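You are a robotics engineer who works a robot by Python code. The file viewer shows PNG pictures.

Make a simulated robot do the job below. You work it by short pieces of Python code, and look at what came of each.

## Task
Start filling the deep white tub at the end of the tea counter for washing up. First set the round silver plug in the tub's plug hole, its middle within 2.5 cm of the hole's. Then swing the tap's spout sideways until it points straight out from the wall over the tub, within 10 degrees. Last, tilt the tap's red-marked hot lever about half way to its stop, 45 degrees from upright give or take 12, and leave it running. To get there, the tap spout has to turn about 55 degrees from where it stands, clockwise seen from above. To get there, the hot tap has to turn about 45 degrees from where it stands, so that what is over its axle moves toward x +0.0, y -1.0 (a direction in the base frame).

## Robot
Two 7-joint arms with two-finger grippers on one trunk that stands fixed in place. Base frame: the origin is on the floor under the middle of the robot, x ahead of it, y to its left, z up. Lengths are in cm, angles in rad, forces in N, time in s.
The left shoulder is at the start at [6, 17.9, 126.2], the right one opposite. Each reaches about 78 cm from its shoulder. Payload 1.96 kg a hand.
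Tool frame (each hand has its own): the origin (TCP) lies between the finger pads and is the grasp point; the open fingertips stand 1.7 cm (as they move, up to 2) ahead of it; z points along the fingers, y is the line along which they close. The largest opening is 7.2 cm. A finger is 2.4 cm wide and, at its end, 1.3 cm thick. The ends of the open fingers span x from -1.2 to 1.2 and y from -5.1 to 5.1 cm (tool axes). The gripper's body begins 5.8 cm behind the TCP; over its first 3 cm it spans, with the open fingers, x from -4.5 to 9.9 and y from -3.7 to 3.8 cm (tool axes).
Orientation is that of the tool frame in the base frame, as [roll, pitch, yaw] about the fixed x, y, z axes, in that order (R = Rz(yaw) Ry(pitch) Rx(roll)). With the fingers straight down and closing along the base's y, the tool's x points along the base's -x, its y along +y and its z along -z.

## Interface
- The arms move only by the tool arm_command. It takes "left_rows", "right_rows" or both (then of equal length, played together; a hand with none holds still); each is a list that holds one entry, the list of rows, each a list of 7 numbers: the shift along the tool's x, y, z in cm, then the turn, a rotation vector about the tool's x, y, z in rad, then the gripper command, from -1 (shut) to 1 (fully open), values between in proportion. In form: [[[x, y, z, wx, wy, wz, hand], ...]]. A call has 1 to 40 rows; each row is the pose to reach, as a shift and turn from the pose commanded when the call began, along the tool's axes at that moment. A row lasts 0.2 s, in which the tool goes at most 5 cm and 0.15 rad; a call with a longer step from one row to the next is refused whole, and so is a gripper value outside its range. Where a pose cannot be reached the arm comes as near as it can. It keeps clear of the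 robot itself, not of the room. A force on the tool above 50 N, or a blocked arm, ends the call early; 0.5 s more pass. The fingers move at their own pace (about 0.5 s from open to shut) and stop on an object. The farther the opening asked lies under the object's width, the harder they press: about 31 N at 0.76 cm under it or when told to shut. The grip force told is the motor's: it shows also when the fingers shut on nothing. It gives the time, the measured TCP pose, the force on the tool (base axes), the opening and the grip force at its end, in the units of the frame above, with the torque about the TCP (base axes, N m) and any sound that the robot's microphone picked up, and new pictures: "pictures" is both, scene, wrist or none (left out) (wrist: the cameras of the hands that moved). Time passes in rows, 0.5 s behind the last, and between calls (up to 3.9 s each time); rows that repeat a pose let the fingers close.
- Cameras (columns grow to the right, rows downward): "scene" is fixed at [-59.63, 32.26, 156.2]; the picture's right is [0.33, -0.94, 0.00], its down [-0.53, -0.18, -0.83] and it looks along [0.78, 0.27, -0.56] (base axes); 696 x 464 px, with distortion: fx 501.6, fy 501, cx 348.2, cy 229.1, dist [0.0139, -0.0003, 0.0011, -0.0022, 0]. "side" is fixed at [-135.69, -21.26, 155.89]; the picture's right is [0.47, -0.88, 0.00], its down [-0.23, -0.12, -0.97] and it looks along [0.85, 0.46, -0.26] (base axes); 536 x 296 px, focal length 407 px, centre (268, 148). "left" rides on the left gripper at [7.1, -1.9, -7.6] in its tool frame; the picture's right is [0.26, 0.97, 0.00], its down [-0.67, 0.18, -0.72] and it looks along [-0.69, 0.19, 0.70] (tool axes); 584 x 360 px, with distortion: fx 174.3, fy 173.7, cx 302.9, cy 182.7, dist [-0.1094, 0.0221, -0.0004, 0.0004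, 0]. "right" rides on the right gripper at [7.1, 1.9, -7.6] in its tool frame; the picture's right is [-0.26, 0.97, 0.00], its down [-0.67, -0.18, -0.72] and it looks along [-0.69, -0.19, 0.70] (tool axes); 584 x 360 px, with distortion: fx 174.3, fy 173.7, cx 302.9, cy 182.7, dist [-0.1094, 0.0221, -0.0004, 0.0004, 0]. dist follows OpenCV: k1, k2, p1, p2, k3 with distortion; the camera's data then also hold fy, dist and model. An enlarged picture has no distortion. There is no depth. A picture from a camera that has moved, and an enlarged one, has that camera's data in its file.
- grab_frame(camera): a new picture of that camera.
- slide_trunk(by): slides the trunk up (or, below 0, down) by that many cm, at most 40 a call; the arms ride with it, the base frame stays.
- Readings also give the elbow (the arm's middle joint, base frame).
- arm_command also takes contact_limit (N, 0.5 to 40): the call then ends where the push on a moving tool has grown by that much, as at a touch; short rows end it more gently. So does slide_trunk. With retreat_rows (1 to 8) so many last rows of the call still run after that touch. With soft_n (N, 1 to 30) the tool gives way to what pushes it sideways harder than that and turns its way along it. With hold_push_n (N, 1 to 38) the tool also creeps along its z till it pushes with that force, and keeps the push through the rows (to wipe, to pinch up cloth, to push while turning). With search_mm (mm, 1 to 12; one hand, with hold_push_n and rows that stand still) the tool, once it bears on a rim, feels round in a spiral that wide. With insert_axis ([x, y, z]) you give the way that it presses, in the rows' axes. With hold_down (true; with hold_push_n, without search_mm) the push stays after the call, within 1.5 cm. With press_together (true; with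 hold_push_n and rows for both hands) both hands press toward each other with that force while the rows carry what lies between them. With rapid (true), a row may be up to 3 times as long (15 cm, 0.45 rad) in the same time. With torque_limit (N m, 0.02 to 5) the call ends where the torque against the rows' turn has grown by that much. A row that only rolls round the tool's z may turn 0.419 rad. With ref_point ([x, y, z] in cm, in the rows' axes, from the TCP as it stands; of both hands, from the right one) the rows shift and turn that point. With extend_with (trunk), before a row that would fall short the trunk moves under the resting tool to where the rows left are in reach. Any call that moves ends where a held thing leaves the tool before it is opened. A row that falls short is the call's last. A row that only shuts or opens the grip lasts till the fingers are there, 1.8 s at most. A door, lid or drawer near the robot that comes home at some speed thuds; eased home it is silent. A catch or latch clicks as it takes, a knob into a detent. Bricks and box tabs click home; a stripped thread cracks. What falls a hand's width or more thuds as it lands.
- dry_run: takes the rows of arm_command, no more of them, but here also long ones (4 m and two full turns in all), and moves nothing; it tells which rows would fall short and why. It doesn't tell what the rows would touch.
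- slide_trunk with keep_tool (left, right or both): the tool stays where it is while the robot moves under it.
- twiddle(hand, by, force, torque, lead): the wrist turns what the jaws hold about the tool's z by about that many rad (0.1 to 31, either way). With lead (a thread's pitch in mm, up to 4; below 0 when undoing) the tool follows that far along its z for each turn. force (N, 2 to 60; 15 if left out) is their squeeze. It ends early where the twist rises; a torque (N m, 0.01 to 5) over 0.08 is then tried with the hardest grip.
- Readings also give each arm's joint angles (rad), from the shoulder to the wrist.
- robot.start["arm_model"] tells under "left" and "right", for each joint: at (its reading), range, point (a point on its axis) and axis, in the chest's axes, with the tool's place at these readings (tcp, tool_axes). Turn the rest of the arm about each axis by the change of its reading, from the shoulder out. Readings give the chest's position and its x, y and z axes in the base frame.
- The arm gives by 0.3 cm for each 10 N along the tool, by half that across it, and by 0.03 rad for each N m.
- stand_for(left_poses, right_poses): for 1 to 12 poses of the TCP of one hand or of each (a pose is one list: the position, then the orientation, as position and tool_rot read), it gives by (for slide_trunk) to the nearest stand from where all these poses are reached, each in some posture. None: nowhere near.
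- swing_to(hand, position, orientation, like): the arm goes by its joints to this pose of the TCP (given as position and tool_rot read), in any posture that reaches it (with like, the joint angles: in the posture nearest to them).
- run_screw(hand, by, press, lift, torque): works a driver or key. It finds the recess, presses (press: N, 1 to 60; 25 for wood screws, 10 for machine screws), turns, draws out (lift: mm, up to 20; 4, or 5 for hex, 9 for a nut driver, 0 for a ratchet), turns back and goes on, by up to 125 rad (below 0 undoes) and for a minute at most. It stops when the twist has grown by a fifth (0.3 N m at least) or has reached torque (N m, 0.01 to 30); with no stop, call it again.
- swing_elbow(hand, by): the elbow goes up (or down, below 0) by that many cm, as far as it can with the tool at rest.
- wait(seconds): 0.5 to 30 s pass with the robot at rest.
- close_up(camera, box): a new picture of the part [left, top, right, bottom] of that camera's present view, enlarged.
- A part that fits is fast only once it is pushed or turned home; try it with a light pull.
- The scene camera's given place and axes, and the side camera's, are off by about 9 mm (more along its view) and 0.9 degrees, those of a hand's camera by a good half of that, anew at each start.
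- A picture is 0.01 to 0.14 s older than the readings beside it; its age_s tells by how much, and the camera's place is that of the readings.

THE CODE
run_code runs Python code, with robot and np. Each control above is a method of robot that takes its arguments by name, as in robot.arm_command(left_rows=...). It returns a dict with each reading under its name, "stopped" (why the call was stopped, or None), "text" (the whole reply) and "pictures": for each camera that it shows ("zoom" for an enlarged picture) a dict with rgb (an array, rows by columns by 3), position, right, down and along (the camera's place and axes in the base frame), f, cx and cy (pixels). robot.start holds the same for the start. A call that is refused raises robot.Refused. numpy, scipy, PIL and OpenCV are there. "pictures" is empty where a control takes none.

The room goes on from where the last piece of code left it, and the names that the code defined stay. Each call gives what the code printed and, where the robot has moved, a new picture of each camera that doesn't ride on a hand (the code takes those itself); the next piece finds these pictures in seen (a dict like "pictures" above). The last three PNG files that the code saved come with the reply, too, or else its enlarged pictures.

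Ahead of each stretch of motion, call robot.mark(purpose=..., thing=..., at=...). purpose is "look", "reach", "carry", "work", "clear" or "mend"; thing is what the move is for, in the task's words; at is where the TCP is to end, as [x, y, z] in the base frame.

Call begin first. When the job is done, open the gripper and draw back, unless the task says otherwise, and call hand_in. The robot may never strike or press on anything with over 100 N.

Request:
begin()

```text
The code runs in /workdir/runs/start0.
t: 0.0
left_position: [6.97, 62.88, 129.76]
left_tool_rot: [-3.139, -0.001, -3.141]
left_ft_force: [0.3, -0.1, -0.1]
left_ft_torque: [0.04, -0.01, 0.03]
left_gripper_width: 7.19
left_finger_force: 0.1
left_joint angles: [0.85, 0.581, -1.059, 1.333, -2.641, -1.504, 1.278]
left_elbow: [14.7, 31.7, 147.96]
right_position: [38.5, -17.66, 103.08]
right_tool_rot: [-3.138, -0.003, 3.141]
right_ft_force: [0.8, 0.0, -0.1]
right_ft_torque: [0.02, -0.02, 0.0]
right_gripper_width: 7.19
right_finger_force: 0.0
right_joint angles: [0.208, 0.49, 0.22, 2.206, -0.232, 0.466, 0.195]
right_elbow: [21.24, -20.39, 148.54]
trunk travel left (down, up): [-80.7, 18.3]
chest position: [0.09, 0.15, 126.09]
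chest axes: [[1.0, 0.0, -0.0009], [0.0, 1.0, -0.0012], [0.0009, 0.0012, 1.0]]
at 0 s; pictures: scene, side
```

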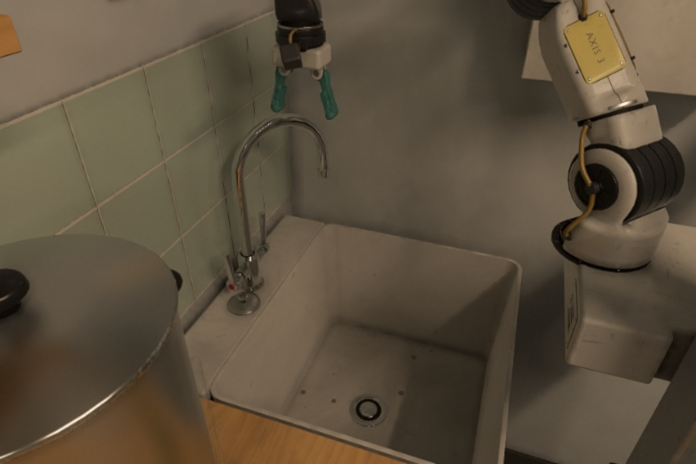

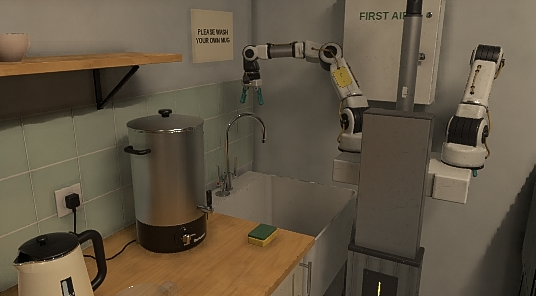

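```python
from PIL import Image
print(robot.start.keys())
print(robot.start['arm_model'])
for k,v in robot.start['pictures'].items():
    print(k,{a:b for a,b in v.items() if a!='rgb'})
L0=robot.grab_frame(camera='left')
print(L0['text'])
p=L0['pictures']['left']; print({a:b for a,b in p.items() if a!='rgb'})
Image.fromarray(p['rgb']).resize((1168,720),Image.LANCZOS).save('l0.png')
z1=robot.close_up(camera='scene',box=[190,190,330,330]); Image.fromarray(z1['pictures']['zoom']['rgb']).save('z1.png')
z2=robot.close_up(camera='side',box=[195,100,295,210]); Image.fromarray(z2['pictures']['zoom']['rgb']).save('z2.png')
for z in (z1,z2): print(z['text'], z['pictures']['zoom']['rgb'].shape,{a:b for a,b in z['pictures']['zoom'].items() if a!='rgb'})
```

```text
dict_keys(['stopped', 'text', 't', 'left_position', 'left_tool_rot', 'left_ft_force', 'left_ft_torque', 'left_gripper_width', 'left_finger_force', 'left_joint angles', 'left_elbow', 'right_position', 'right_tool_rot', 'right_ft_force', 'right_ft_torque', 'right_gripper_width', 'right_finger_force', 'right_joint angles', 'right_elbow', 'trunk travel left (down, up)', 'chest position', 'chest axes', 'pictures', 'arm_model'])
{'left': {'at': [0.85032, 0.58154, -1.05872, 1.33413, -2.64103, -1.505, 1.27671], 'range': [[-2.25147, 2.25147], [-0.31416, 2.70526], [-2.56563, 2.56563], [0.03491, 2.56563], [-2.86234, 2.86234], [-2.00713, 0.95993], [-3.00197, 3.00197]], 'point': [[5.9, 17.72, -9.94], [5.89, 17.71, 0.06], [8.82, 21.04, 6.84], [14.32, 31.88, 21.72], [12.95, 42.11, 24.09], [6.79, 62.44, 22.71], [6.8, 62.45, 15.71]], 'axis': [[-0.0009, -0.0012, 1.0], [-0.7515, 0.6597, 0.0001], [-0.3616, -0.4118, -0.8364], [-0.8492, -0.2248, 0.4778], [0.2893, -0.955, 0.0648], [0.957, 0.29, 0.0013], [-0.001, -0.0012, 1.0]], 'slides': [False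, False, False, False, False, False, False], 'tcp': [6.81, 62.47, 3.91], 'tool_axes': [[-1.0, -0.0002, -0.001], [-0.0002, 1.0, 0.0012], [0.001, 0.0012, -1.0]]}, 'right': {'at': [0.20822, 0.48974, 0.22061, 2.20679, -0.2323, 0.46618, 0.19495], 'range': [[-2.25147, 2.25147], [-0.31416, 2.70526], [-2.56563, 2.56563], [0.03491, 2.56563], [-2.86234, 2.86234], [-2.00713, 0.95993], [-3.00197, 3.00197]], 'point': [[5.9, -17.99, -9.98], [5.89, -18.0, 0.02], [9.61, -18.8, 7.17], [21.36, -20.53, 22.27], [28.89, -19.85, 14.83], [38.29, -17.98, -4.18], [38.29, -17.97, -11.18]], 'axis': [[0.0009, 0.0012, -1.0], [0.2067, 0.9784, 0.0013], [0.4595, -0.0983, 0.8827], [0.0128, 0.9945, 0.1041], [0.4415, 0.0878, -0.893], [-0.1942, 0.981, 0.0005], [0.0007, 0.0006, -1.0]], 'slides': [False, False, False, False, False, False, False], 'tcp': [38.3, -17.97, -22.98], 'tool_axes': [[-1.0, -0.0004, -0.0007], [-0.0004, 1.0, 0.0006], [0.0007, 0.0006, -1.0]]}}
scene {'position': array([-59.63,  32.26, 156.2 ]), 'right': array([ 0.3273, -0.9449,  0.    ]), 'down': array([-0.5329, -0.1846, -0.8258]), 'along': array([ 0.7803,  0.2703, -0.564 ]), 'f': 501.6, 'cx': 348.2, 'cy': 229.1, 'fy': 501.0, 'dist': array([ 0.0139, -0.0003,  0.0011, -0.0022,  0.    ]), 'model': 'radial', 'age_s': 0.094}
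right {'position': array([ 31.52, -15.7 , 110.84]), 'right': array([ 0.2615,  0.9652, -0.0014]), 'down': array([ 0.6744, -0.1816,  0.7157]), 'along': array([ 0.6906, -0.1881, -0.6984]), 'f': 174.3, 'cx': 302.9, 'cy': 182.7, 'fy': 173.7, 'dist': array([-0.1094,  0.0221, -0.0004,  0.0004,  0.    ]), 'model': 'radial', 'age_s': 0.095}
left {'position': array([-6.0000e-02,  6.0990e+01,  1.3742e+02]), 'right': array([-0.2621,  0.965 ,  0.0012]), 'down': array([0.6749, 0.1824, 0.7151]), 'along': array([ 0.6899,  0.1882, -0.699 ]), 'f': 174.3, 'cx': 302.9, 'cy': 182.7, 'fy': 173.7, 'dist': array([-0.1094,  0.0221, -0.0004,  0.0004,  0.    ]), 'model': 'radial', 'age_s': 0.08}
side {'position': array([-135.69,  -21.26,  155.89]), 'right': array([ 0.4744, -0.8803,  0.    ]), 'down': array([-0.2294, -0.1236, -0.9655]), 'along': array([ 0.8499,  0.458 , -0.2605]), 'f': 406.6, 'cx': 268.0, 'cy': 148.0, 'age_s': 0.101}
taken
{'position': array([-6.0000e-02,  6.0990e+01,  1.3742e+02]), 'right': array([-0.2621,  0.965 ,  0.0012]), 'down': array([0.6749, 0.1824, 0.7151]), 'along': array([ 0.6899,  0.1882, -0.699 ]), 'f': 174.3, 'cx': 302.9, 'cy': 182.7, 'fy': 173.7, 'dist': array([-0.1094,  0.0221, -0.0004,  0.0004,  0.    ]), 'model': 'radial', 'age_s': 0.08}
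3.28 times; it has an f, cx and cy of its own (460, 696, 3) {'position': array([-59.63,  32.26, 156.2 ]), 'right': array([ 0.3273, -0.9449,  0.    ]), 'down': array([-0.5329, -0.1846, -0.8258]), 'along': array([ 0.7803,  0.2703, -0.564 ]), 'f': 1647.1, 'cx': 636.4, 'cy': 128.4, 'age_s': 0.094}
2.69 times; it has an f, cx and cy of its own (296, 536, 3) {'position': array([-135.69,  -21.26,  155.89]), 'right': array([ 0.4744, -0.8803,  0.    ]), 'down': array([-0.2294, -0.1236, -0.9655]), 'along': array([ 0.8499,  0.458 , -0.2605]), 'f': 1094.2, 'cx': 329.9, 'cy': 129.2, 'age_s': 0.101}
at 0 s; pictures: l0.png, z1.png, z2.png
```

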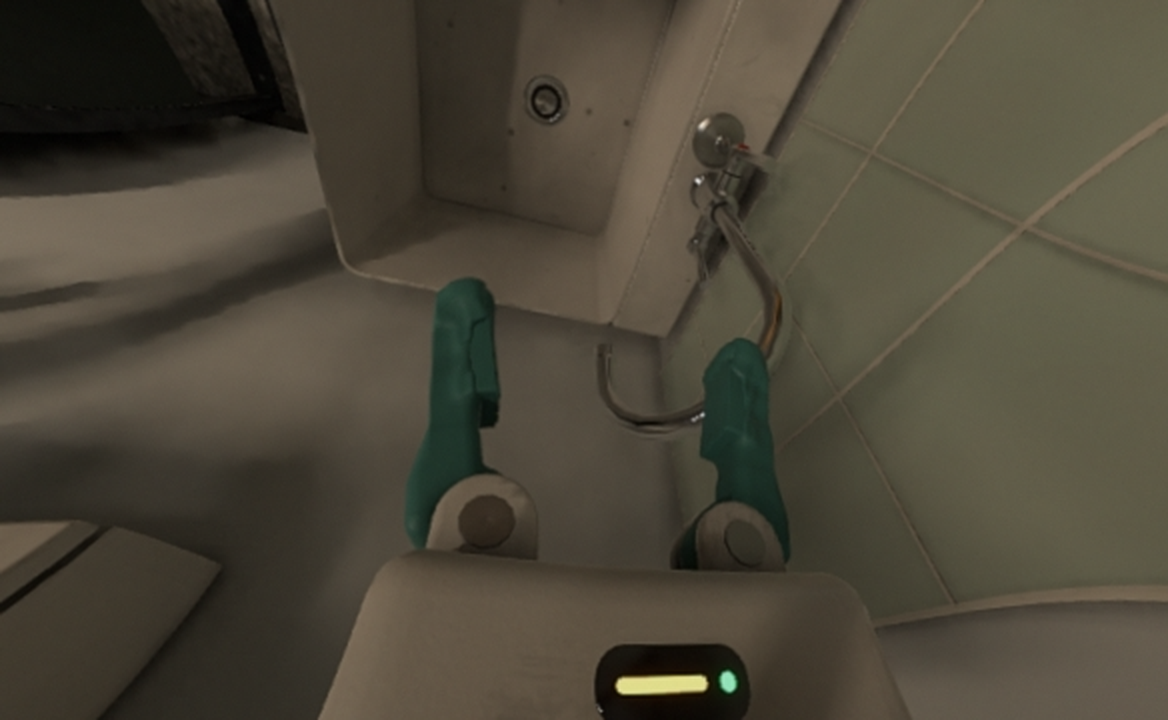

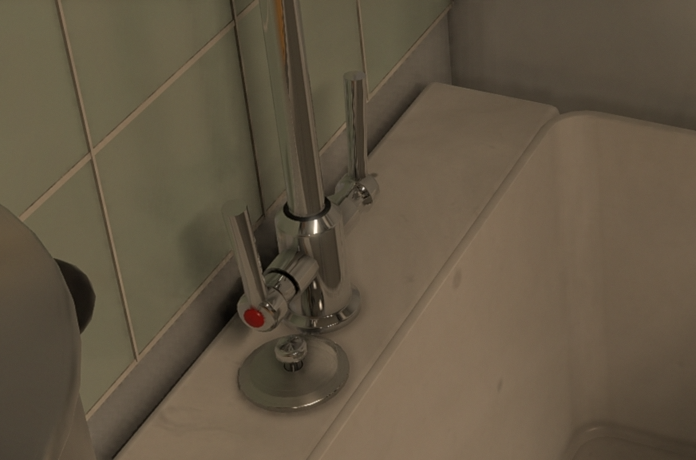

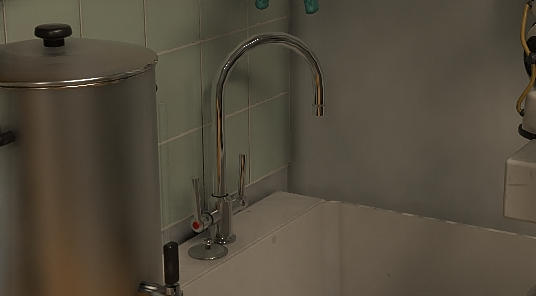

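```python
import cv2
from scipy.spatial.transform import Rotation as Rot
def ray(p,u,v):
    if 'dist' in p and p.get('dist') is not None:
        K=np.array([[p['f'],0,p['cx']],[0,p.get('fy',p['f']),p['cy']],[0,0,1]])
        x,y=cv2.undistortPointsIter(np.array([[[u,v]]],float),K,np.array(p['dist'],float),None,None,(cv2.TERM_CRITERIA_COUNT|cv2.TERM_CRITERIA_EPS,100,1e-9))[0,0]
    else:
        x=(u-p['cx'])/p['f'];y=(v-p['cy'])/p['f']
    d=np.array(p['along'])+x*np.array(p['right'])+y*np.array(p['down'])
    return np.array(p['position'],float),d/np.linalg.norm(d)
def proj(p,P):
    d=np.array(P,float)-p['position']
    x=d@p['right']/(d@p['along']);y=d@p['down']/(d@p['along'])
    if 'dist' in p and p.get('dist') is not None:
        k1,k2,p1,p2,k3=p['dist'];r2=x*x+y*y;s=1+k1*r2+k2*r2*r2+k3*r2**3
        x,y=x*s+2*p1*x*y+p2*(r2+2*x*x),y*s+p1*(r2+2*y*y)+2*p2*x*y
    return np.array([p['cx']+p['f']*x,p['cy']+p.get('fy',p['f'])*y])
def tri(*rays):
    A=np.zeros((3,3));b=np.zeros(3)
    for o,d in rays:
        M=np.eye(3)-np.outer(d,d);A+=M;b+=M@o
    P=np.linalg.solve(A,b)
    return P.round(2),[round(float(np.linalg.norm(np.cross(P-o,d))),2) for o,d in rays]
def onz(r,z):
    o,d=r;return (o+d*(z-o[2])/d[2]).round(2)
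def zoom(cam,box,name,scale=None,gain=1.6):
    z=robot.close_up(camera=cam,box=box)['pictures']['zoom']
    im=np.clip(z['rgb'].astype(float)*gain,0,255).astype(np.uint8)
    Image.fromarray(im).save(name)
    print(name,im.shape,z['f'])
    return z
sA=zoom('scene',[195,245,311,322],'a.png')
lA=zoom('left',[320,45,417,105],'b.png')
dA=zoom('side',[190,157,279,206],'c.png')
```

```text
a.png (460, 696, 3) 2992.6
b.png (359, 584, 3) 842.4
c.png (296, 536, 3) 2448.9
at 0 s; pictures: a.png, b.png, c.png
```

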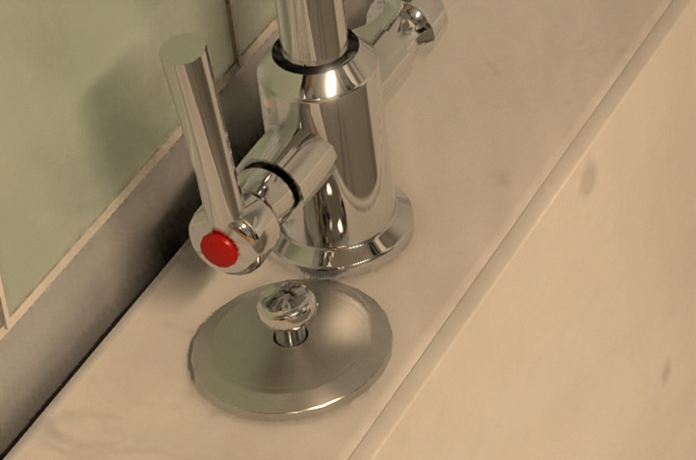

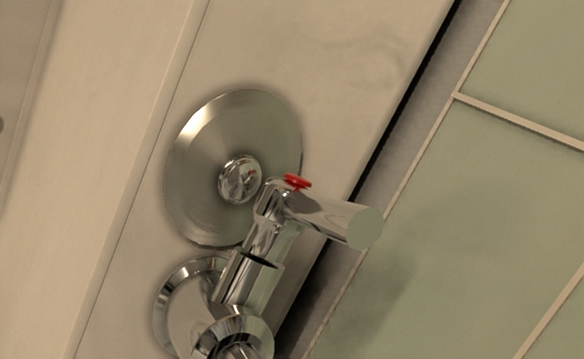

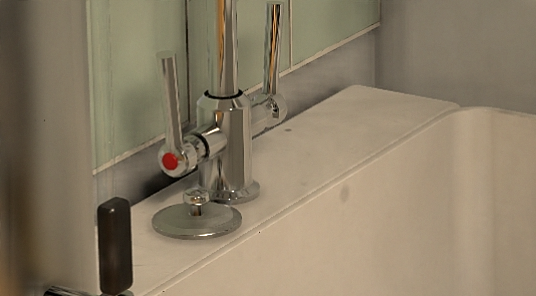

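```python
print('red',tri(ray(sA,218,249),ray(lA,297,180),ray(dA,169,161)),tri(ray(sA,218,249),ray(lA,297,180)))
print('lever top',tri(ray(sA,183,49),ray(lA,365,228),ray(dA,166,55)),tri(ray(sA,183,49),ray(lA,365,228)))
print('knob',tri(ray(sA,287,304),ray(lA,240,179),ray(dA,196,197)),tri(ray(sA,287,304),ray(lA,240,179)))
print('disc',tri(ray(sA,290,349),ray(lA,233,168),ray(dA,197,221)))
sB=zoom('scene',[310,370,426,447],'a.png')
lB=zoom('left',[225,20,322,80],'b.png')
sC=zoom('scene',[190,100,400,240],'c.png')
```

```text
red (array([ 4.23, 78.96, 92.37]), [1.28, 0.57, 1.04]) (array([ 5.15, 79.8 , 89.84]), [0.27, 0.27])
lever top (array([  4.13,  78.93, 100.65]), [1.26, 0.5, 0.99]) (array([ 4.97, 79.79, 98.47]), [0.38, 0.38])
knob (array([ 5.24, 77.37, 89.53]), [1.26, 0.55, 0.98]) (array([ 6.18, 78.14, 86.96]), [0.27, 0.27])
disc (array([ 5.15, 77.4 , 87.64]), [1.29, 0.57, 0.95])
a.png (460, 696, 3) 3011.7
b.png (359, 584, 3) 829.2
c.png (460, 696, 3) 1645.2
at 0 s; pictures: a.png, b.png, c.png
```

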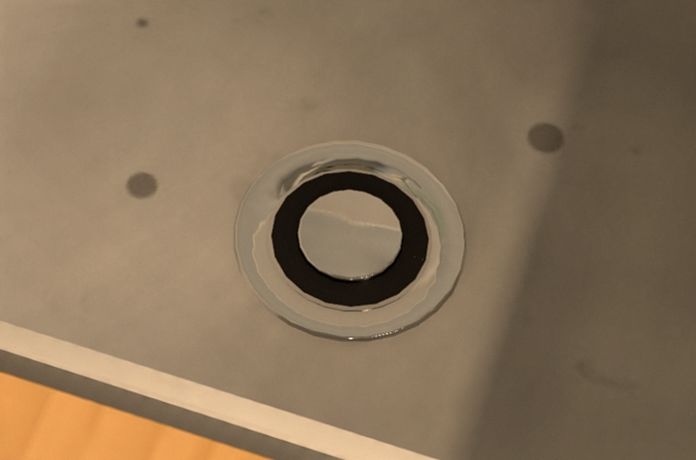

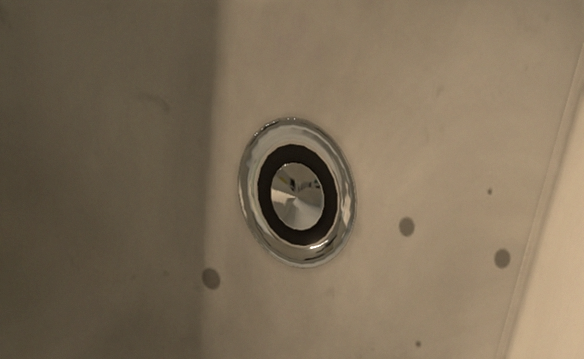

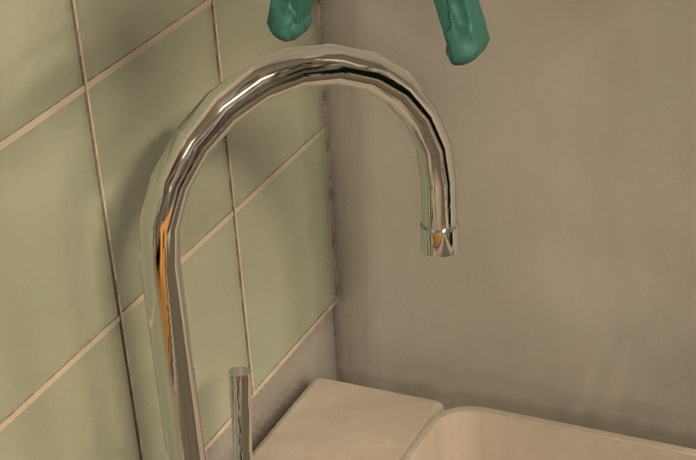

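```python
print('drain',tri(ray(sB,350,239),ray(lB,297,193)))
print('spot',tri(ray(sB,545,137),ray(lB,211,278)),tri(ray(sB,141,185),ray(lB,406.5,226.5)))
lC=zoom('left',[280,120,410,230],'a.png')
dC=zoom('side',[215,80,304,150],'b.png')
sD=zoom('scene',[246,50,362,127],'c.png')
```

```text
drain (array([12.23, 51.98, 53.4 ]), [0.07, 0.07])
spot (array([19.65, 45.82, 53.25]), [0.15, 0.15]) (array([12.07, 60.79, 53.1 ]), [0.05, 0.05])
a.png (359, 584, 3) 538.4
b.png (296, 536, 3) 1719.4
c.png (460, 696, 3) 2989.4
at 0 s; pictures: a.png, b.png, c.png
```

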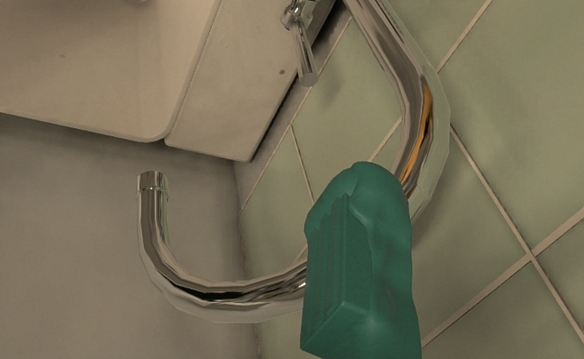

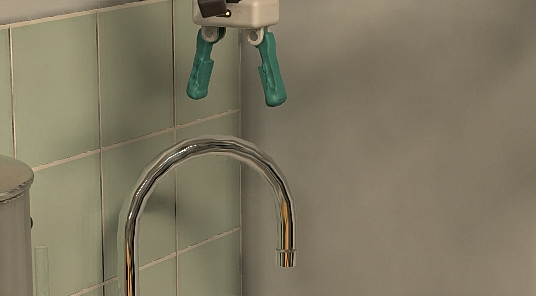

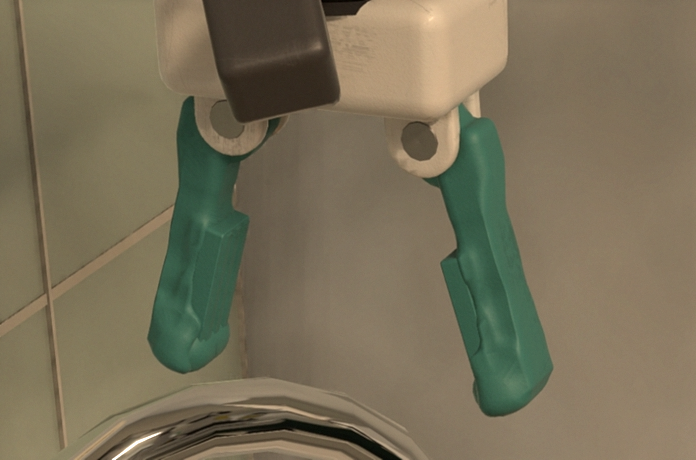

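```python
for s in (1,-1):
    P=[6.97,62.88+s*4.45,128.1]
    print(proj(sD,P),proj(dC,P),proj(lC,P),proj(p,P)*2)
print('tip',tri(ray(sC,438,252),ray(lC,152,174)),tri(ray(sC,438,252),ray(lC,152,174),ray(dC,286,265)))
print('collar',tri(ray(sA,315,48),ray(lA,236,356)))
print('coldtop',tri(ray(sC,240,371),ray(lC,309,79)))
print('ledge corner',tri(ray(sC,318,379),ray(lC,249,161)))
```

```text
[171.54848422 342.55749439] [199.06543989 116.1838679 ] [336.02786566 172.45452698] [722.72661804 344.51631611]
[493.14864151 384.83261067] [278.12523411 123.41541523] [-60.7249606   87.10353444] [470.32906421 290.82679591]
tip (array([ 28.85,  68.74, 104.59]), [0.04, 0.04]) (array([ 25.11,  67.51, 108.12]), [1.28, 0.57, 0.77])
collar (array([12.34, 79.63, 93.22]), [0.29, 0.29])
coldtop (array([20.8 , 80.07, 97.9 ]), [0.29, 0.29])
ledge corner (array([42.23, 85.5 , 83.03]), [0.27, 0.27])
at 0 s; pictures: none, as the robot has not moved
```

```python
from scipy.optimize import least_squares
OBS=[]
def ob(cam,pic,name,u,v,s=2.0): OBS.append((cam,{k:x for k,x in pic.items() if k!='rgb'},name,u,v,s))
KNOWN={'fL':([6.97,62.88+4.45,128.2],0.25),'fR':([6.97,62.88-4.45,128.2],0.25)}
CORR={c:np.zeros(6) for c in('scene','side','left')}
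def cor(pic,c):
    if isinstance(c,str): c=CORR[c]
    M=np.array([pic['right'],pic['down'],pic['along']]).T
    M2=M@Rot.from_rotvec(c[:3]).as_matrix()
    q=dict(pic);q['position']=pic['position']+M@c[3:];q['right'],q['down'],q['along']=M2.T
    return q
def BA(verbose=True):
    names=sorted({o[2] for o in OBS})
    cams=['scene','side','left']
    x0=list(np.zeros(18))
    for n in names:
        x0+=list(KNOWN[n][0]) if n in KNOWN else list(tri(*[ray(o[1],o[3],o[4]) for o in OBS if o[2]==n])[0])
    sig={'scene':[.009]*3+[.5,.5,.9],'side':[.009]*3+[.5,.5,.9],'left':[.0055]*3+[.3,.3,.4]}
    def res(x):
        r=[]
        for o in OBS:
            i=cams.index(o[0]);j=18+3*names.index(o[2])
            r+=list((proj(cor(o[1],x[6*i:6*i+6]),x[j:j+3])-[o[3],o[4]])/o[5])
        for i,c in enumerate(cams): r+=list(x[6*i:6*i+6]/sig[c])
        for n,(P,s) in KNOWN.items():
            if n in names:
                j=18+3*names.index(n); r+=list((x[j:j+3]-P)/s)
        return np.array(r)
    S=least_squares(res,np.array(x0,float),x_scale='jac')
    C=np.linalg.inv(S.jac.T@S.jac);sd=np.sqrt(np.diag(C))
    for i,c in enumerate(cams):
        CORR[c]=S.x[6*i:6*i+6]
        if verbose: print(c,np.degrees(CORR[c][:3]).round(2),CORR[c][3:].round(2))
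    PT={}
    for k,n in enumerate(names):
        PT[n]=S.x[18+3*k:21+3*k]
        if verbose: print(n,PT[n].round(2),'+-',sd[18+3*k:21+3*k].round(2),[ (o[0],round(float(np.linalg.norm(S.fun[2*m:2*m+2])),1)) for m,o in enumerate(OBS) if o[2]==n])
    return PT
ob('scene',sD,'fL',186,358,6);ob('scene',sD,'fR',510,400,6);ob('side',dC,'fL',196,96,2.5);ob('side',dC,'fR',276,104,2.5)
ob('scene',sA,'red',218,249);ob('left',lA,'red',297,180,1.5);ob('side',dA,'red',169,161,1.5)
ob('scene',sA,'ltop',183,49);ob('left',lA,'ltop',365,228,1.5);ob('side',dA,'ltop',166,55,1.5)
ob('scene',sA,'knob',287,304,3);ob('left',lA,'knob',240,179,1.5);ob('side',dA,'knob',196,197,2)
ob('scene',sA,'disc',290,349,3);ob('left',lA,'disc',233,168,1.5);ob('side',dA,'disc',197,221,2)
ob('scene',sA,'collar',315,48,3);ob('left',lA,'collar',236,356,4);ob('side',dA,'collar',224,93,2)
ob('scene',sB,'drain',350,239);ob('left',lB,'drain',297,193,1.5)
ob('scene',sB,'sp1',545,137);ob('left',lB,'sp1',211,278,1)
ob('scene',sB,'sp2',141,185);ob('left',lB,'sp2',406.5,226.5,1)
ob('scene',sC,'tip',438,252,3);ob('left',lC,'tip',152,176,3);ob('side',dC,'tip',286,265,2)
ob('scene',sC,'ctop',240,371);ob('left',lC,'ctop',309,79,1.5);ob('side',dA,'ctop',275,2,2.5)
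ob('scene',sC,'lcorner',318,379,3);ob('left',lC,'lcorner',249,161,2);ob('side',dA,'lcorner',356,85,3)
PT=BA()
```

```text
scene [ 0.33 -0.04 -0.21] [-0.29 -0.17 -0.03]
side [-0.5   0.08 -0.16] [ 0.04  0.2  -0.09]
left [0.14 0.12 0.07] [-0.13 -0.24  0.22]
collar [11.78 79.23 94.44] +- [0.47 0.37 0.43] [('scene', 0.4), ('left', 0.3), ('side', 0.5)]
ctop [19.58 79.37 99.55] +- [0.52 0.38 0.44] [('scene', 0.1), ('left', 0.3), ('side', 0.4)]
disc [ 5.69 77.89 86.27] +- [0.42 0.35 0.45] [('scene', 0.2), ('left', 0.3), ('side', 0.5)]
drain [11.7  52.18 55.46] +- [0.56 0.39 0.8 ] [('scene', 0.1), ('left', 0.1)]
fL [  6.97  67.37 128.29] +- [0.23 0.19 0.19] [('scene', 0.1), ('side', 0.3)]
fR [  7.01  58.43 128.29] +- [0.23 0.19 0.18] [('scene', 0.2), ('side', 0.0)]
knob [ 5.79 77.82 88.2 ] +- [0.41 0.35 0.44] [('scene', 0.3), ('left', 0.0), ('side', 0.4)]
lcorner [39.5  84.17 85.94] +- [0.91 0.58 0.69] [('scene', 0.2), ('left', 0.3), ('side', 0.3)]
ltop [ 4.63 79.45 99.45] +- [0.38 0.32 0.36] [('scene', 0.5), ('left', 0.7), ('side', 0.5)]
red [ 4.78 79.45 91.04] +- [0.4  0.34 0.41] [('scene', 0.3), ('left', 0.5), ('side', 0.8)]
sp1 [18.92 46.18 55.44] +- [0.61 0.39 0.83] [('scene', 0.0), ('left', 0.0)]
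sp2 [11.51 60.8  55.24] +- [0.55 0.41 0.8 ] [('scene', 0.4), ('left', 0.4)]
tip [ 26.94  68.29 106.47] +- [0.67 0.36 0.45] [('scene', 0.3), ('left', 0.3), ('side', 0.2)]
at 0 s; pictures: none, as the robot has not moved
```

```python
R0=robot.grab_frame(camera='right')['pictures']['right']
Image.fromarray(np.clip(R0['rgb']*1.8,0,255).astype(np.uint8)).resize((1168,720),Image.LANCZOS).save('a.png')
sE=zoom('scene',[180,180,606,464],'b.png')
dE=zoom('side',[230,20,530,296],'c.png')
```

```text
b.png (460, 696, 3) 813.6
c.png (296, 536, 3) 436.1
at 0 s; pictures: a.png, b.png, c.png
```

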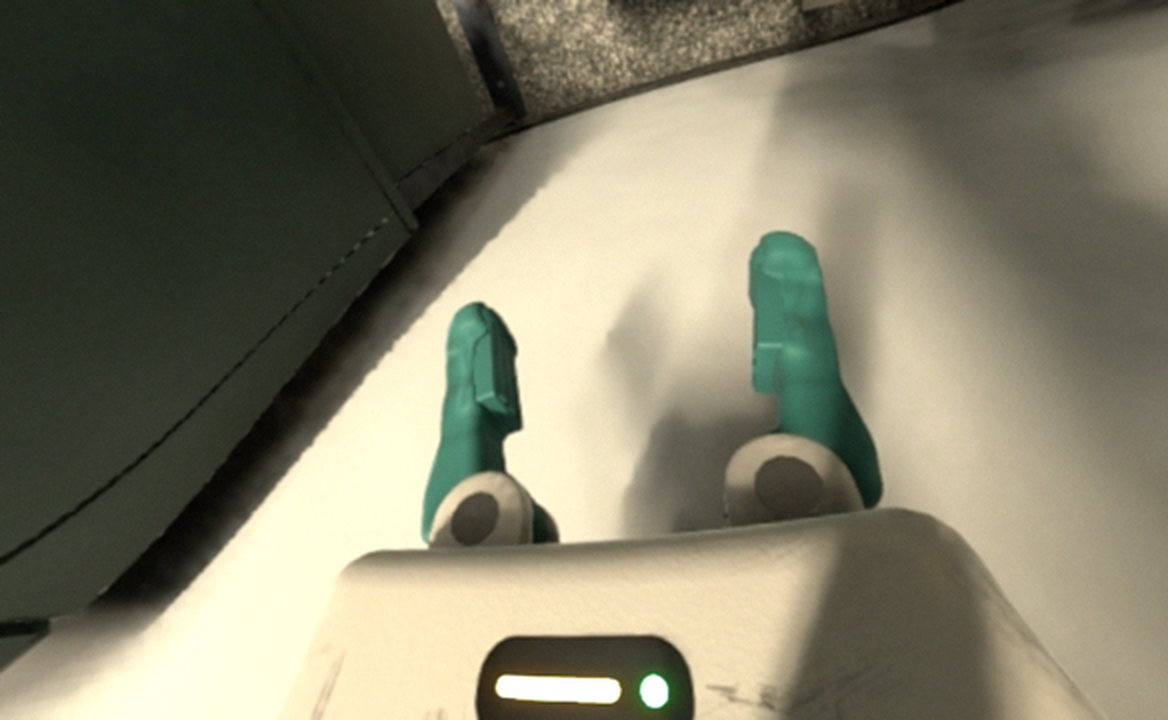

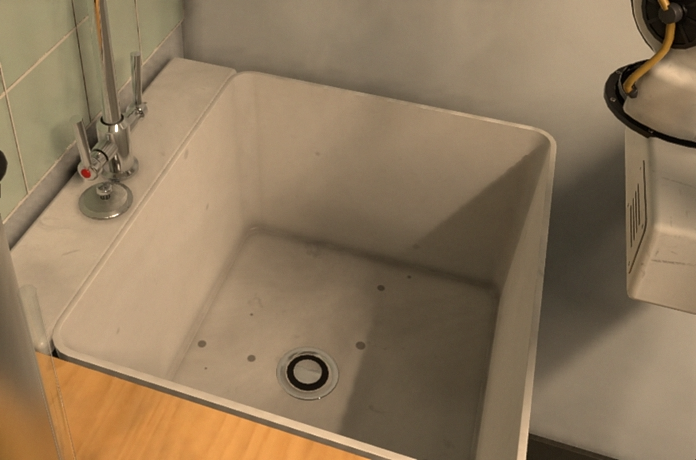

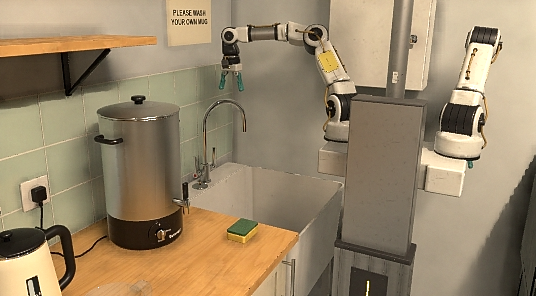

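```python
q=cor(sE,'scene')
for n,uv in dict(farL=(240,70),farR=(553,135),frontmid_in=(537,300),frontmid_out=(544,300),frontnear_in=(519,455),nearL=(57,345),near=(300,425),back_in=(150,200),back_seam=(143,198),wall=(60,188)).items(): print(n,onz(ray(q,*uv),85.8))
for n,uv in dict(fl_farL=(258,232),fl_farR=(497,290),fl_R=(478,440),fl_L=(182,365)).items(): print(n,onz(ray(q,*uv),55.3))
q=cor(p,'left')
for n,uv in dict(a=(345/2,265/2),b=(300/2,100/2)).items(): print(n,onz(ray(q,*uv),85.8))
for n,uv in dict(a=(428/2,190/2),b=(417/2,20/2),c=(595/2,232/2)).items(): print(n,onz(ray(q,*uv),55.3))
q=cor(sA,'scene');D=(PT['disc']-q['position'])@q['along']
print(D,'disc',204*D/q['f'],'knob',60*D/q['f'],'lever',47*(D-8)/q['f'],'hub',76*(D-3)/q['f'])
q=cor(dA,'side');D=(PT['disc']-q['position'])@q['along'];print(D/q['f'])
im=Image.fromarray(np.clip(dA['rgb']*1.8,0,255).astype(np.uint8)).crop((130,120,290,260)).resize((960,840),Image.BICUBIC);im.save('a.png')
sF=zoom('scene',[246,0,362,77],'b.png')
dF=zoom('side',[215,40,304,110],'c.png')
```

```text
farL [39.91 72.97 85.8 ]
farR [39.07 25.28 85.8 ]
frontmid_in [ 7.64 25.1  85.8 ]
frontmid_out [ 7.9  24.37 85.8 ]
frontnear_in [-11.74  25.26  85.8 ]
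nearL [-15.22  71.99  85.8 ]
near [-15.54  45.23  85.8 ]
back_in [ 8.05 72.82 85.8 ]
back_seam [ 8.09 73.83 85.8 ]
wall [ 6.23 84.82 85.8 ]
fl_farL [36.19 68.86 55.3 ]
fl_farR [36.71 28.11 55.3 ]
fl_R [ 9.34 27.5  55.3 ]
fl_L [ 6.98 69.92 55.3 ]
a [38.18 25.22 85.8 ]
b [13.93 24.66 85.8 ]
a [35.27 28.5  55.3 ]
b [ 4.59 27.79 55.3 ]
c [36.05 68.25 55.3 ]
102.70338784741081 disc 7.001099753014705 knob 2.0591469861807954 lever 1.487355219150006 hub 2.5320649189344455
0.07511551244183376
b.png (460, 696, 3) 2992.6
c.png (296, 536, 3) 1719.4
at 0 s; pictures: a.png, b.png, c.png
```

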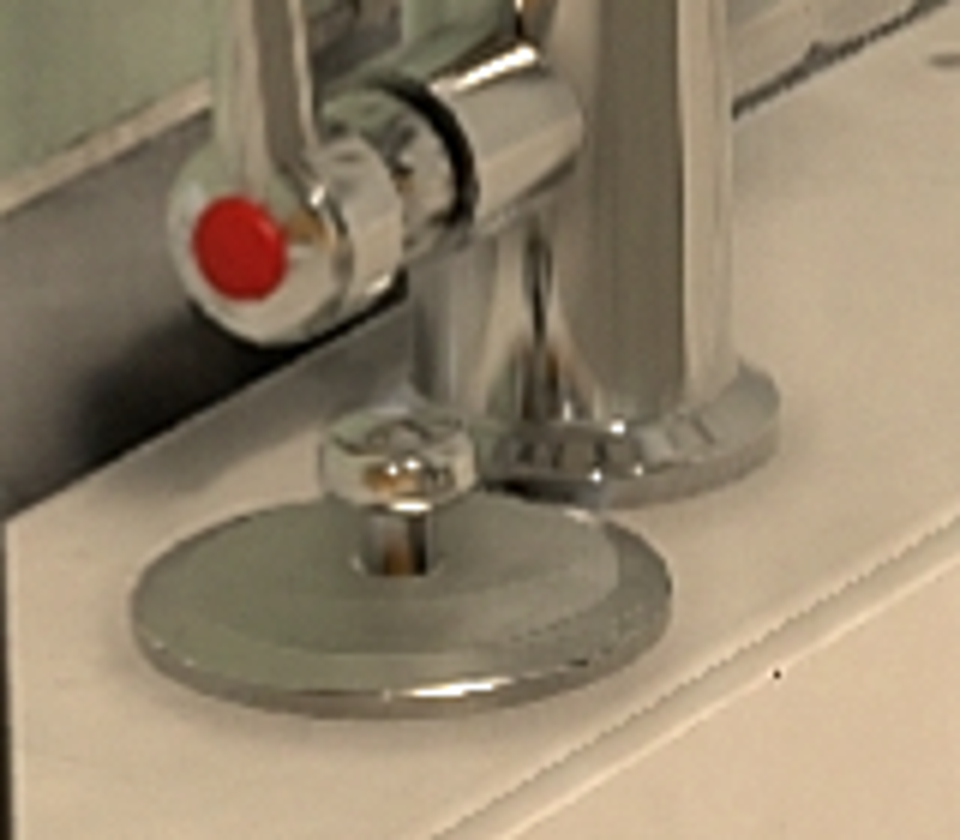

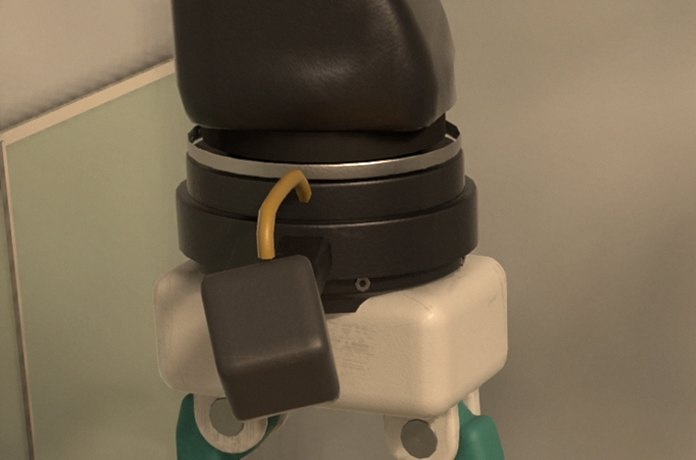

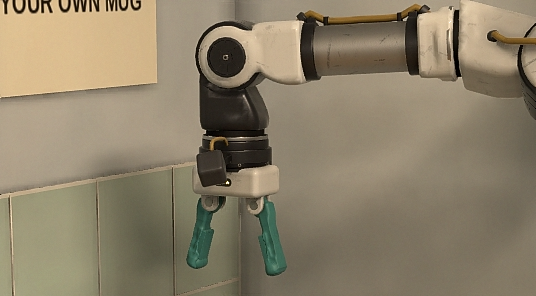

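```python
from scipy.spatial.transform import Slerp
from scipy.interpolate import CubicSpline
def Rof(rpy): return Rot.from_euler('xyz',rpy).as_matrix()
def Rax(ax,deg): return Rot.from_rotvec(np.array(ax,float)*np.radians(deg)).as_matrix()
def Rtilt(a,yaw=0):
    a=np.radians(a)
    z=np.array([0,np.sin(a),-np.cos(a)]);x=np.array([0,-np.cos(a),-np.sin(a)])
    return Rax([0,0,1],yaw)@np.array([x,np.cross(z,x),z]).T
def gcmd(w): return float(np.clip(w/3.6-1,-1,1))
CUR=dict(p=np.array(robot.start['left_position']),R=Rof(robot.start['left_tool_rot']),g=1.0)
def torows(poses):
    rows=[]
    for P,R,g in poses:
        rows.append([float(x) for x in list(CUR['R'].T@(np.array(P)-CUR['p']))+list(Rot.from_matrix(CUR['R'].T@R).as_rotvec())+[g]])
    return rows
def steps(poses):
    pp=[(CUR['p'],CUR['R'],0)]+list(poses)
    return max(np.linalg.norm(a[0]-b[0]) for a,b in zip(pp,pp[1:])).round(2),round(max(Rot.from_matrix(a[1].T@b[1]).magnitude() for a,b in zip(pp,pp[1:])),3)
def ease(t): return t*t*(3-2*t)
def bez(pts,s):
    pts=[np.array(x,float) for x in pts]
    while len(pts)>1: pts=[a+(b-a)*s for a,b in zip(pts,pts[1:])]
    return pts[0]
def path(ctrl,R1,g1,n,rwin=(0,1),gwin=(0,1)):
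    sl=Slerp([0,1],Rot.from_matrix([CUR['R'],R1]));out=[]
    for i in range(1,n+1):
        t=i/n;s=ease(t)
        sr=ease(np.clip((t-rwin[0])/(rwin[1]-rwin[0]),0,1));sg=np.clip((t-gwin[0])/(gwin[1]-gwin[0]),0,1)
        out.append((bez([CUR['p']]+list(ctrl),s),sl(sr).as_matrix(),CUR['g']+(g1-CUR['g'])*sg))
    return out
def go(poses,**kw):
    global LAST
    r=robot.arm_command(left_rows=[torows(poses)],**kw);LAST=r
    print(r['text'])
    if r['stopped'] or 'soft_n' in kw:
        CUR.update(p=np.array(r['left_position']),R=Rof(r['left_tool_rot']),g=poses[-1][2])
    else:
        CUR.update(p=np.array(poses[-1][0]),R=poses[-1][1],g=poses[-1][2])
    print('err',(np.array(r['left_position'])-poses[-1][0]).round(2),np.degrees(Rot.from_matrix(Rof(r['left_tool_rot'])@poses[-1][1].T).as_rotvec()).round(2))
    return r
Rg=Rtilt(40)
pre=PT['knob']-Rg[:,2]*7.5+Rg[:,0]*0.1
P1=path([[5.8,64,108],pre],Rg,gcmd(3.8),20,gwin=(0.3,0.6))
print(pre,steps(P1))
d=robot.dry_run(left_rows=[torows(P1)]);print(d)
q=cor(sC,'scene');o,dd=ray(q,335,290);print('corner',[ (o+dd*(y-o[1])/dd[1]).round(1) for y in (85,86,87)])
```

```text
[ 5.7878672  72.92610659 93.88588357] (np.float64(2.82), 0.126)
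{'stopped': None, 'text': 'every row is in reach', 'every row is in reach': '', 'pictures': {}}
corner [array([45.3, 85. , 90.9]), array([47.3, 86. , 89.6]), array([49.3, 87. , 88.4])]
at 0 s; pictures: scene, side
```

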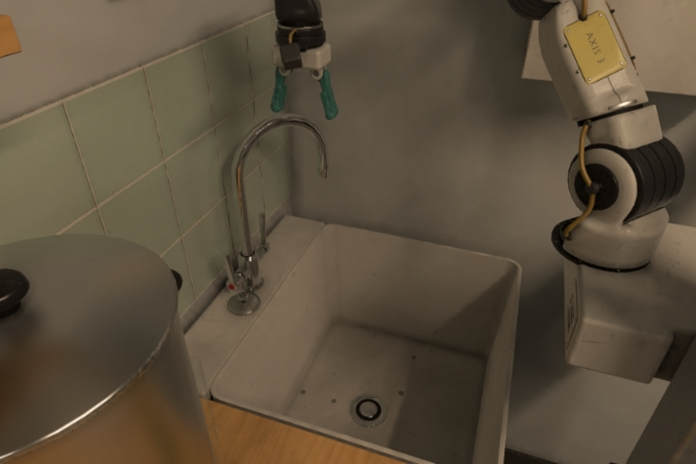

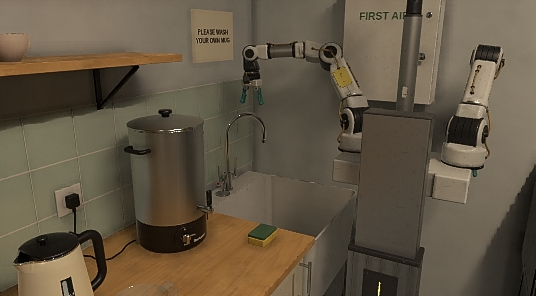

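```python
AM=robot.start['arm_model']['left']
def fk(qj,dz=0):
    Rm=np.eye(3);t=np.zeros(3);pts=[]
    for a,pt,q0,qq in zip(AM['axis'],AM['point'],AM['at'],qj):
        pts.append(Rm@pt+t)
        Ri=Rot.from_rotvec(np.array(a)/np.linalg.norm(a)*(qq-q0)).as_matrix()
        t=t+Rm@(np.array(pt)-Ri@pt);Rm=Rm@Ri
    c=np.array(robot.start['chest position'])+[0,0,dz]
    return Rm@AM['tcp']+t+c,Rm@np.array(AM['tool_axes']).T,np.array(pts)+c
lo,hi=np.array(AM['range']).T
def ik(P,R,q0,dz=0):
    def f(qj):
        a,b,_=fk(qj,dz);return np.r_[a-P,20*Rot.from_matrix(b@R.T).as_rotvec(),0.3*(qj-q0)]
    S=least_squares(f,np.clip(q0,lo+.03,hi-.03),bounds=(lo+.02,hi-.02));return S.x,np.linalg.norm(S.fun[:6])
def rpy(R): return [float(x) for x in Rot.from_matrix(R).as_euler('xyz')]
lean=Rax([0,1,0],-8)
keys=[(pre,Rg),(PT['knob'],Rg),(np.array([6,66,91]),Rg),(np.array([11,55,85]),Rg),(PT['drain']+[0,0,2.6],Rg),(np.array([13,54,88]),Rg),(np.array([24,62,112]),Rtilt(65,25)),(np.array([26.9,68.3,110]),Rtilt(65,25)),(np.array([11.9,60.7,110]),Rtilt(65,-29)),(np.array([3,57,112]),Rtilt(50,-29)),(np.array([4.8,79.4,98]),lean@Rtilt(35)),(np.array([4.8,74.5,96]),Rax([1,0,0],45)@lean@Rtilt(35))]
print(robot.stand_for(left_poses=[[float(x) for x in a]+rpy(b) for a,b in keys])['text'])
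for dz in (-8,-12,-16):
    qj=np.array(AM['at']);a0,b0,_=fk(qj,dz);print('dz',dz)
    for a,b in keys:
        sl=Slerp([0,1],Rot.from_matrix([b0,b]))
        for s in np.linspace(0,1,11)[1:]: qj,e=ik(a0+(a-a0)*s,sl(s).as_matrix(),qj,dz)
        a0,b0=a,b;pts=fk(qj,dz)[2]
        print(a.round(0),qj.round(2),round(e,2),'elbow',pts[3].round(0),'wrist',pts[5].round(0))
```

```text
by: -20.0
dz -8
[ 6. 73. 94.] [ 1.01  1.07 -0.72  1.68 -1.05 -0.43  1.54] 0.01 elbow [ 17.  40. 129.] wrist [  6.  61. 108.]
[ 6. 78. 88.] [ 1.16  1.3  -0.63  1.32 -1.17 -0.35  1.7 ] 0.0 elbow [ 15.  43. 123.] wrist [  6.  66. 103.]
[ 6 66 91] [ 0.81  1.13 -0.83  1.97 -0.68 -0.61  1.3 ] 0.0 elbow [ 22.  38. 128.] wrist [  6.  54. 105.]
[11 55 85] [ 0.48  1.29 -0.72  2.25 -0.17 -0.75  1.16] 0.0 elbow [ 29.  32. 123.] wrist [11. 43. 99.]
[12. 52. 58.] [ 0.55  2.18 -0.52  1.27  0.49 -0.58  0.93] 0.0 elbow [ 23.  30. 100.] wrist [12. 40. 72.]
[13 54 88] [ 0.41  1.14 -0.74  2.33 -0.17 -0.68  1.11] 0.0 elbow [ 28.  30. 127.] wrist [ 13.  42. 102.]
[ 24  62 112] [-0.2   1.16 -1.39  1.97  0.13  0.33  1.24] 0.0 elbow [ 31.  16. 128.] wrist [ 31.  47. 120.]
[ 27.  68. 110.] [ 0.05  1.26 -1.3   1.64  0.15  0.41  1.26] 0.0 elbow [ 32.  22. 126.] wrist [ 34.  53. 118.]
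[ 12.  61. 110.] [ 0.45  0.71 -1.28  2.39 -0.79 -1.18  0.9 ] 0.0 elbow [ 21.  29. 138.] wrist [  4.  46. 118.]
[  3  57 112] [ 0.51  0.67 -1.58  2.36 -1.35 -1.22  1.1 ] 0.0 elbow [ 19.  29. 139.] wrist [ -4.  44. 124.]
[ 5. 79. 98.] [ 1.04  1.32 -1.08  1.27 -1.38 -0.83  2.26] 0.0 elbow [ 17.  42. 123.] wrist [  3.  69. 113.]
[ 5. 74. 96.] [ 0.78  1.59 -1.01  1.75  0.22 -1.1   1.14] 0.0 elbow [ 23.  39. 116.] wrist [ 3. 56. 99.]
dz -12
[ 6. 73. 94.] [ 0.98  0.96 -0.76  1.72 -1.24 -0.42  1.68] 0.01 elbow [ 17.  39. 128.] wrist [  6.  61. 108.]
[ 6. 78. 88.] [ 1.12  1.21 -0.68  1.39 -1.3  -0.39  1.82] 0.0 elbow [ 16.  42. 121.] wrist [  6.  66. 103.]
[ 6 66 91] [ 0.79  0.99 -0.87  2.02 -0.82 -0.56  1.36] 0.0 elbow [ 21.  37. 127.] wrist [  6.  54. 105.]
[11 55 85] [ 0.43  1.16 -0.81  2.33 -0.29 -0.72  1.19] 0.0 elbow [ 28.  31. 123.] wrist [11. 43. 99.]
[12. 52. 58.] [ 0.5   2.04 -0.51  1.49  0.39 -0.65  1.03] 0.0 elbow [25. 30. 99.] wrist [12. 40. 72.]
[13 54 88] [ 0.36  0.99 -0.84  2.41 -0.29 -0.62  1.14] 0.0 elbow [ 27.  29. 127.] wrist [ 13.  42. 102.]
[ 24  62 112] [-0.22  1.03 -1.44  1.95 -0.05  0.39  1.28] 0.0 elbow [ 30.  16. 128.] wrist [ 31.  47. 120.]
[ 27.  68. 110.] [ 0.05  1.12 -1.3   1.63 -0.01  0.45  1.29] 0.0 elbow [ 31.  22. 125.] wrist [ 34.  53. 118.]
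[ 12.  61. 110.] [ 0.34  0.47 -1.4   2.38 -0.96 -0.99  0.91] 0.0 elbow [ 17.  25. 138.] wrist [  4.  46. 118.]
[  3  57 112] [ 0.32  0.46 -1.76  2.31 -1.57 -1.06  1.22] 0.0 elbow [ 16.  25. 139.] wrist [ -4.  44. 124.]
[ 5. 79. 98.] [ 1.03  1.22 -1.09  1.29 -1.49 -0.85  2.31] 0.0 elbow [ 17.  42. 122.] wrist [  3.  69. 113.]
[ 5. 74. 96.] [ 0.77  1.45 -1.03  1.83  0.11 -1.1   1.13] 0.0 elbow [ 23.  39. 116.] wrist [ 3. 56. 99.]
dz -16
[ 6. 73. 94.] [ 0.94  0.86 -0.81  1.74 -1.45 -0.43  1.85] 0.0 elbow [ 17.  37. 126.] wrist [  6.  61. 108.]
[ 6. 78. 88.] [ 1.07  1.12 -0.74  1.44 -1.44 -0.42  1.95] 0.0 elbow [ 16.  41. 120.] wrist [  6.  66. 103.]
[ 6 66 91] [ 0.77  0.84 -0.9   2.05 -0.99 -0.49  1.43] 0.0 elbow [ 19.  35. 127.] wrist [  6.  54. 105.]
[11 55 85] [ 0.38  1.01 -0.91  2.4  -0.41 -0.66  1.21] 0.0 elbow [ 27.  29. 123.] wrist [11. 43. 99.]
[12. 52. 58.] [ 0.46  1.92 -0.52  1.68  0.3  -0.7   1.1 ] 0.0 elbow [27. 30. 98.] wrist [12. 40. 72.]
[13 54 88] [ 0.29  0.83 -0.95  2.46 -0.42 -0.53  1.15] 0.0 elbow [ 26.  27. 127.] wrist [ 13.  42. 102.]
[ 24  62 112] [-0.24  0.9  -1.48  1.91 -0.2   0.46  1.32] 0.0 elbow [ 28.  16. 127.] wrist [ 31.  47. 120.]
[ 27.  68. 110.] [ 0.05  1.   -1.29  1.61 -0.15  0.51  1.31] 0.0 elbow [ 29.  22. 124.] wrist [ 34.  53. 118.]
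[ 12.  61. 110.] [ 0.02  0.14 -1.67  2.35 -1.15 -0.7   0.9 ] 0.0 elbow [  9.  21. 137.] wrist [  4.  46. 118.]
[  3  57 112] [ 0.03  0.35 -2.03  2.25 -1.76 -0.99  1.38] 0.0 elbow [ 14.  21. 136.] wrist [ -4.  44. 124.]
[ 5. 79. 98.] [ 1.04  1.13 -1.08  1.28 -1.62 -0.87  2.37] 0.0 elbow [ 16.  41. 120.] wrist [  3.  69. 113.]
[ 5. 74. 96.] [ 0.77  1.3  -1.05  1.89 -0.01 -1.08  1.11] 0.0 elbow [ 23.  38. 116.] wrist [ 3. 56. 99.]
at 0 s; pictures: scene, side
```

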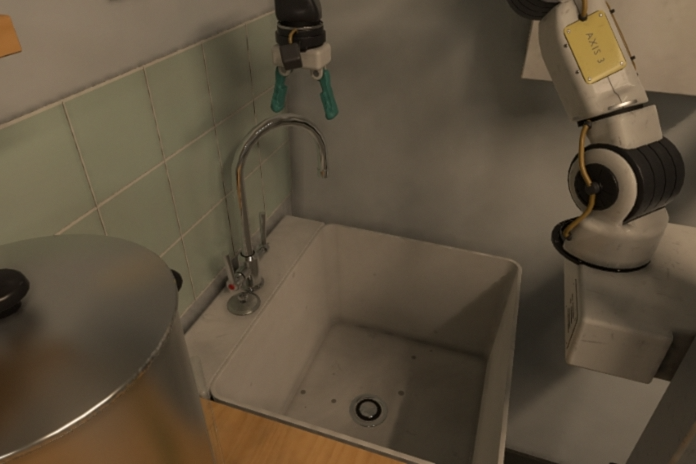

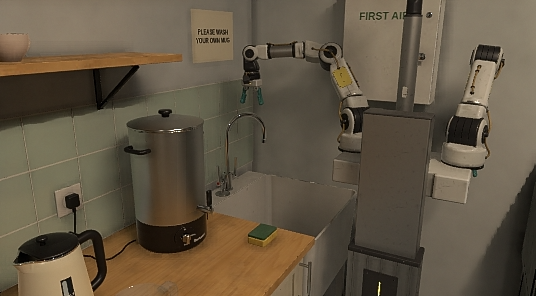

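```python
robot.mark(purpose='reach',thing='round silver plug',at=[float(x) for x in pre])
r=robot.slide_trunk(by=-13);print(r['text'])
CUR.update(p=np.array(r['left_position']),R=Rof(r['left_tool_rot']))
P1=path([[5.8,65,104],pre],Rg,gcmd(3.8),18,gwin=(0.3,0.6))
print(steps(P1))
print(robot.dry_run(left_rows=[torows(P1+[(a,b,0) for a,b in keys[1:]])])['text'])
l1=robot.grab_frame(camera='left')['pictures']['left']
def zat(cam,pic,P,w,name,gain=1.6):
    u,v=proj(cor(pic,cam),P);H,W=pic['rgb'].shape[:2];h=w*H/W
    u=np.clip(u,w/2,W-w/2);v=np.clip(v,h/2,H-h/2)
    return zoom(cam,[int(u-w/2),int(v-h/2),int(u+w/2),int(v+h/2)],name,gain=gain)
lD=zat('left',l1,[7,79,92],130,'a.png')
lE=zat('left',l1,PT['drain'],110,'b.png')
lF=zat('left',l1,PT['tip']+[0,0,2],130,'c.png')
```

```text
t: 2.2
left_position: [7.0, 62.82, 116.92]
left_tool_rot: [-3.139, -0.002, -3.141]
left_ft_force: [0.3, 0.4, 0.1]
left_ft_torque: [0.01, 0.0, -0.03]
left_gripper_width: 7.19
left_finger_force: 0.1
left_joint angles: [0.85, 0.581, -1.061, 1.335, -2.641, -1.504, 1.276]
left_elbow: [14.51, 32.06, 134.7]
right_position: [38.48, -17.79, 90.18]
right_tool_rot: [-3.138, -0.003, 3.141]
right_ft_force: [-1.1, 0.3, 0.0]
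right_ft_torque: [-0.04, 0.0, 0.02]
right_gripper_width: 7.19
right_finger_force: 0.1
right_joint angles: [0.209, 0.492, 0.223, 2.204, -0.237, 0.468, 0.199]
right_elbow: [21.41, -20.51, 135.69]
trunk travel left (down, up): [-67.7, 31.3]
chest position: [0.2, 0.16, 113.2]
chest axes: [[1.0, 0.0, -0.0008], [0.0, 1.0, -0.001], [0.0008, 0.001, 1.0]]
(np.float64(2.09), 0.14)
every row is in reach
a.png (359, 584, 3) 657.6
b.png (359, 584, 3) 736.3
c.png (359, 584, 3) 733.5
at 2 s; pictures: scene, side, a.png, b.png, c.png
```

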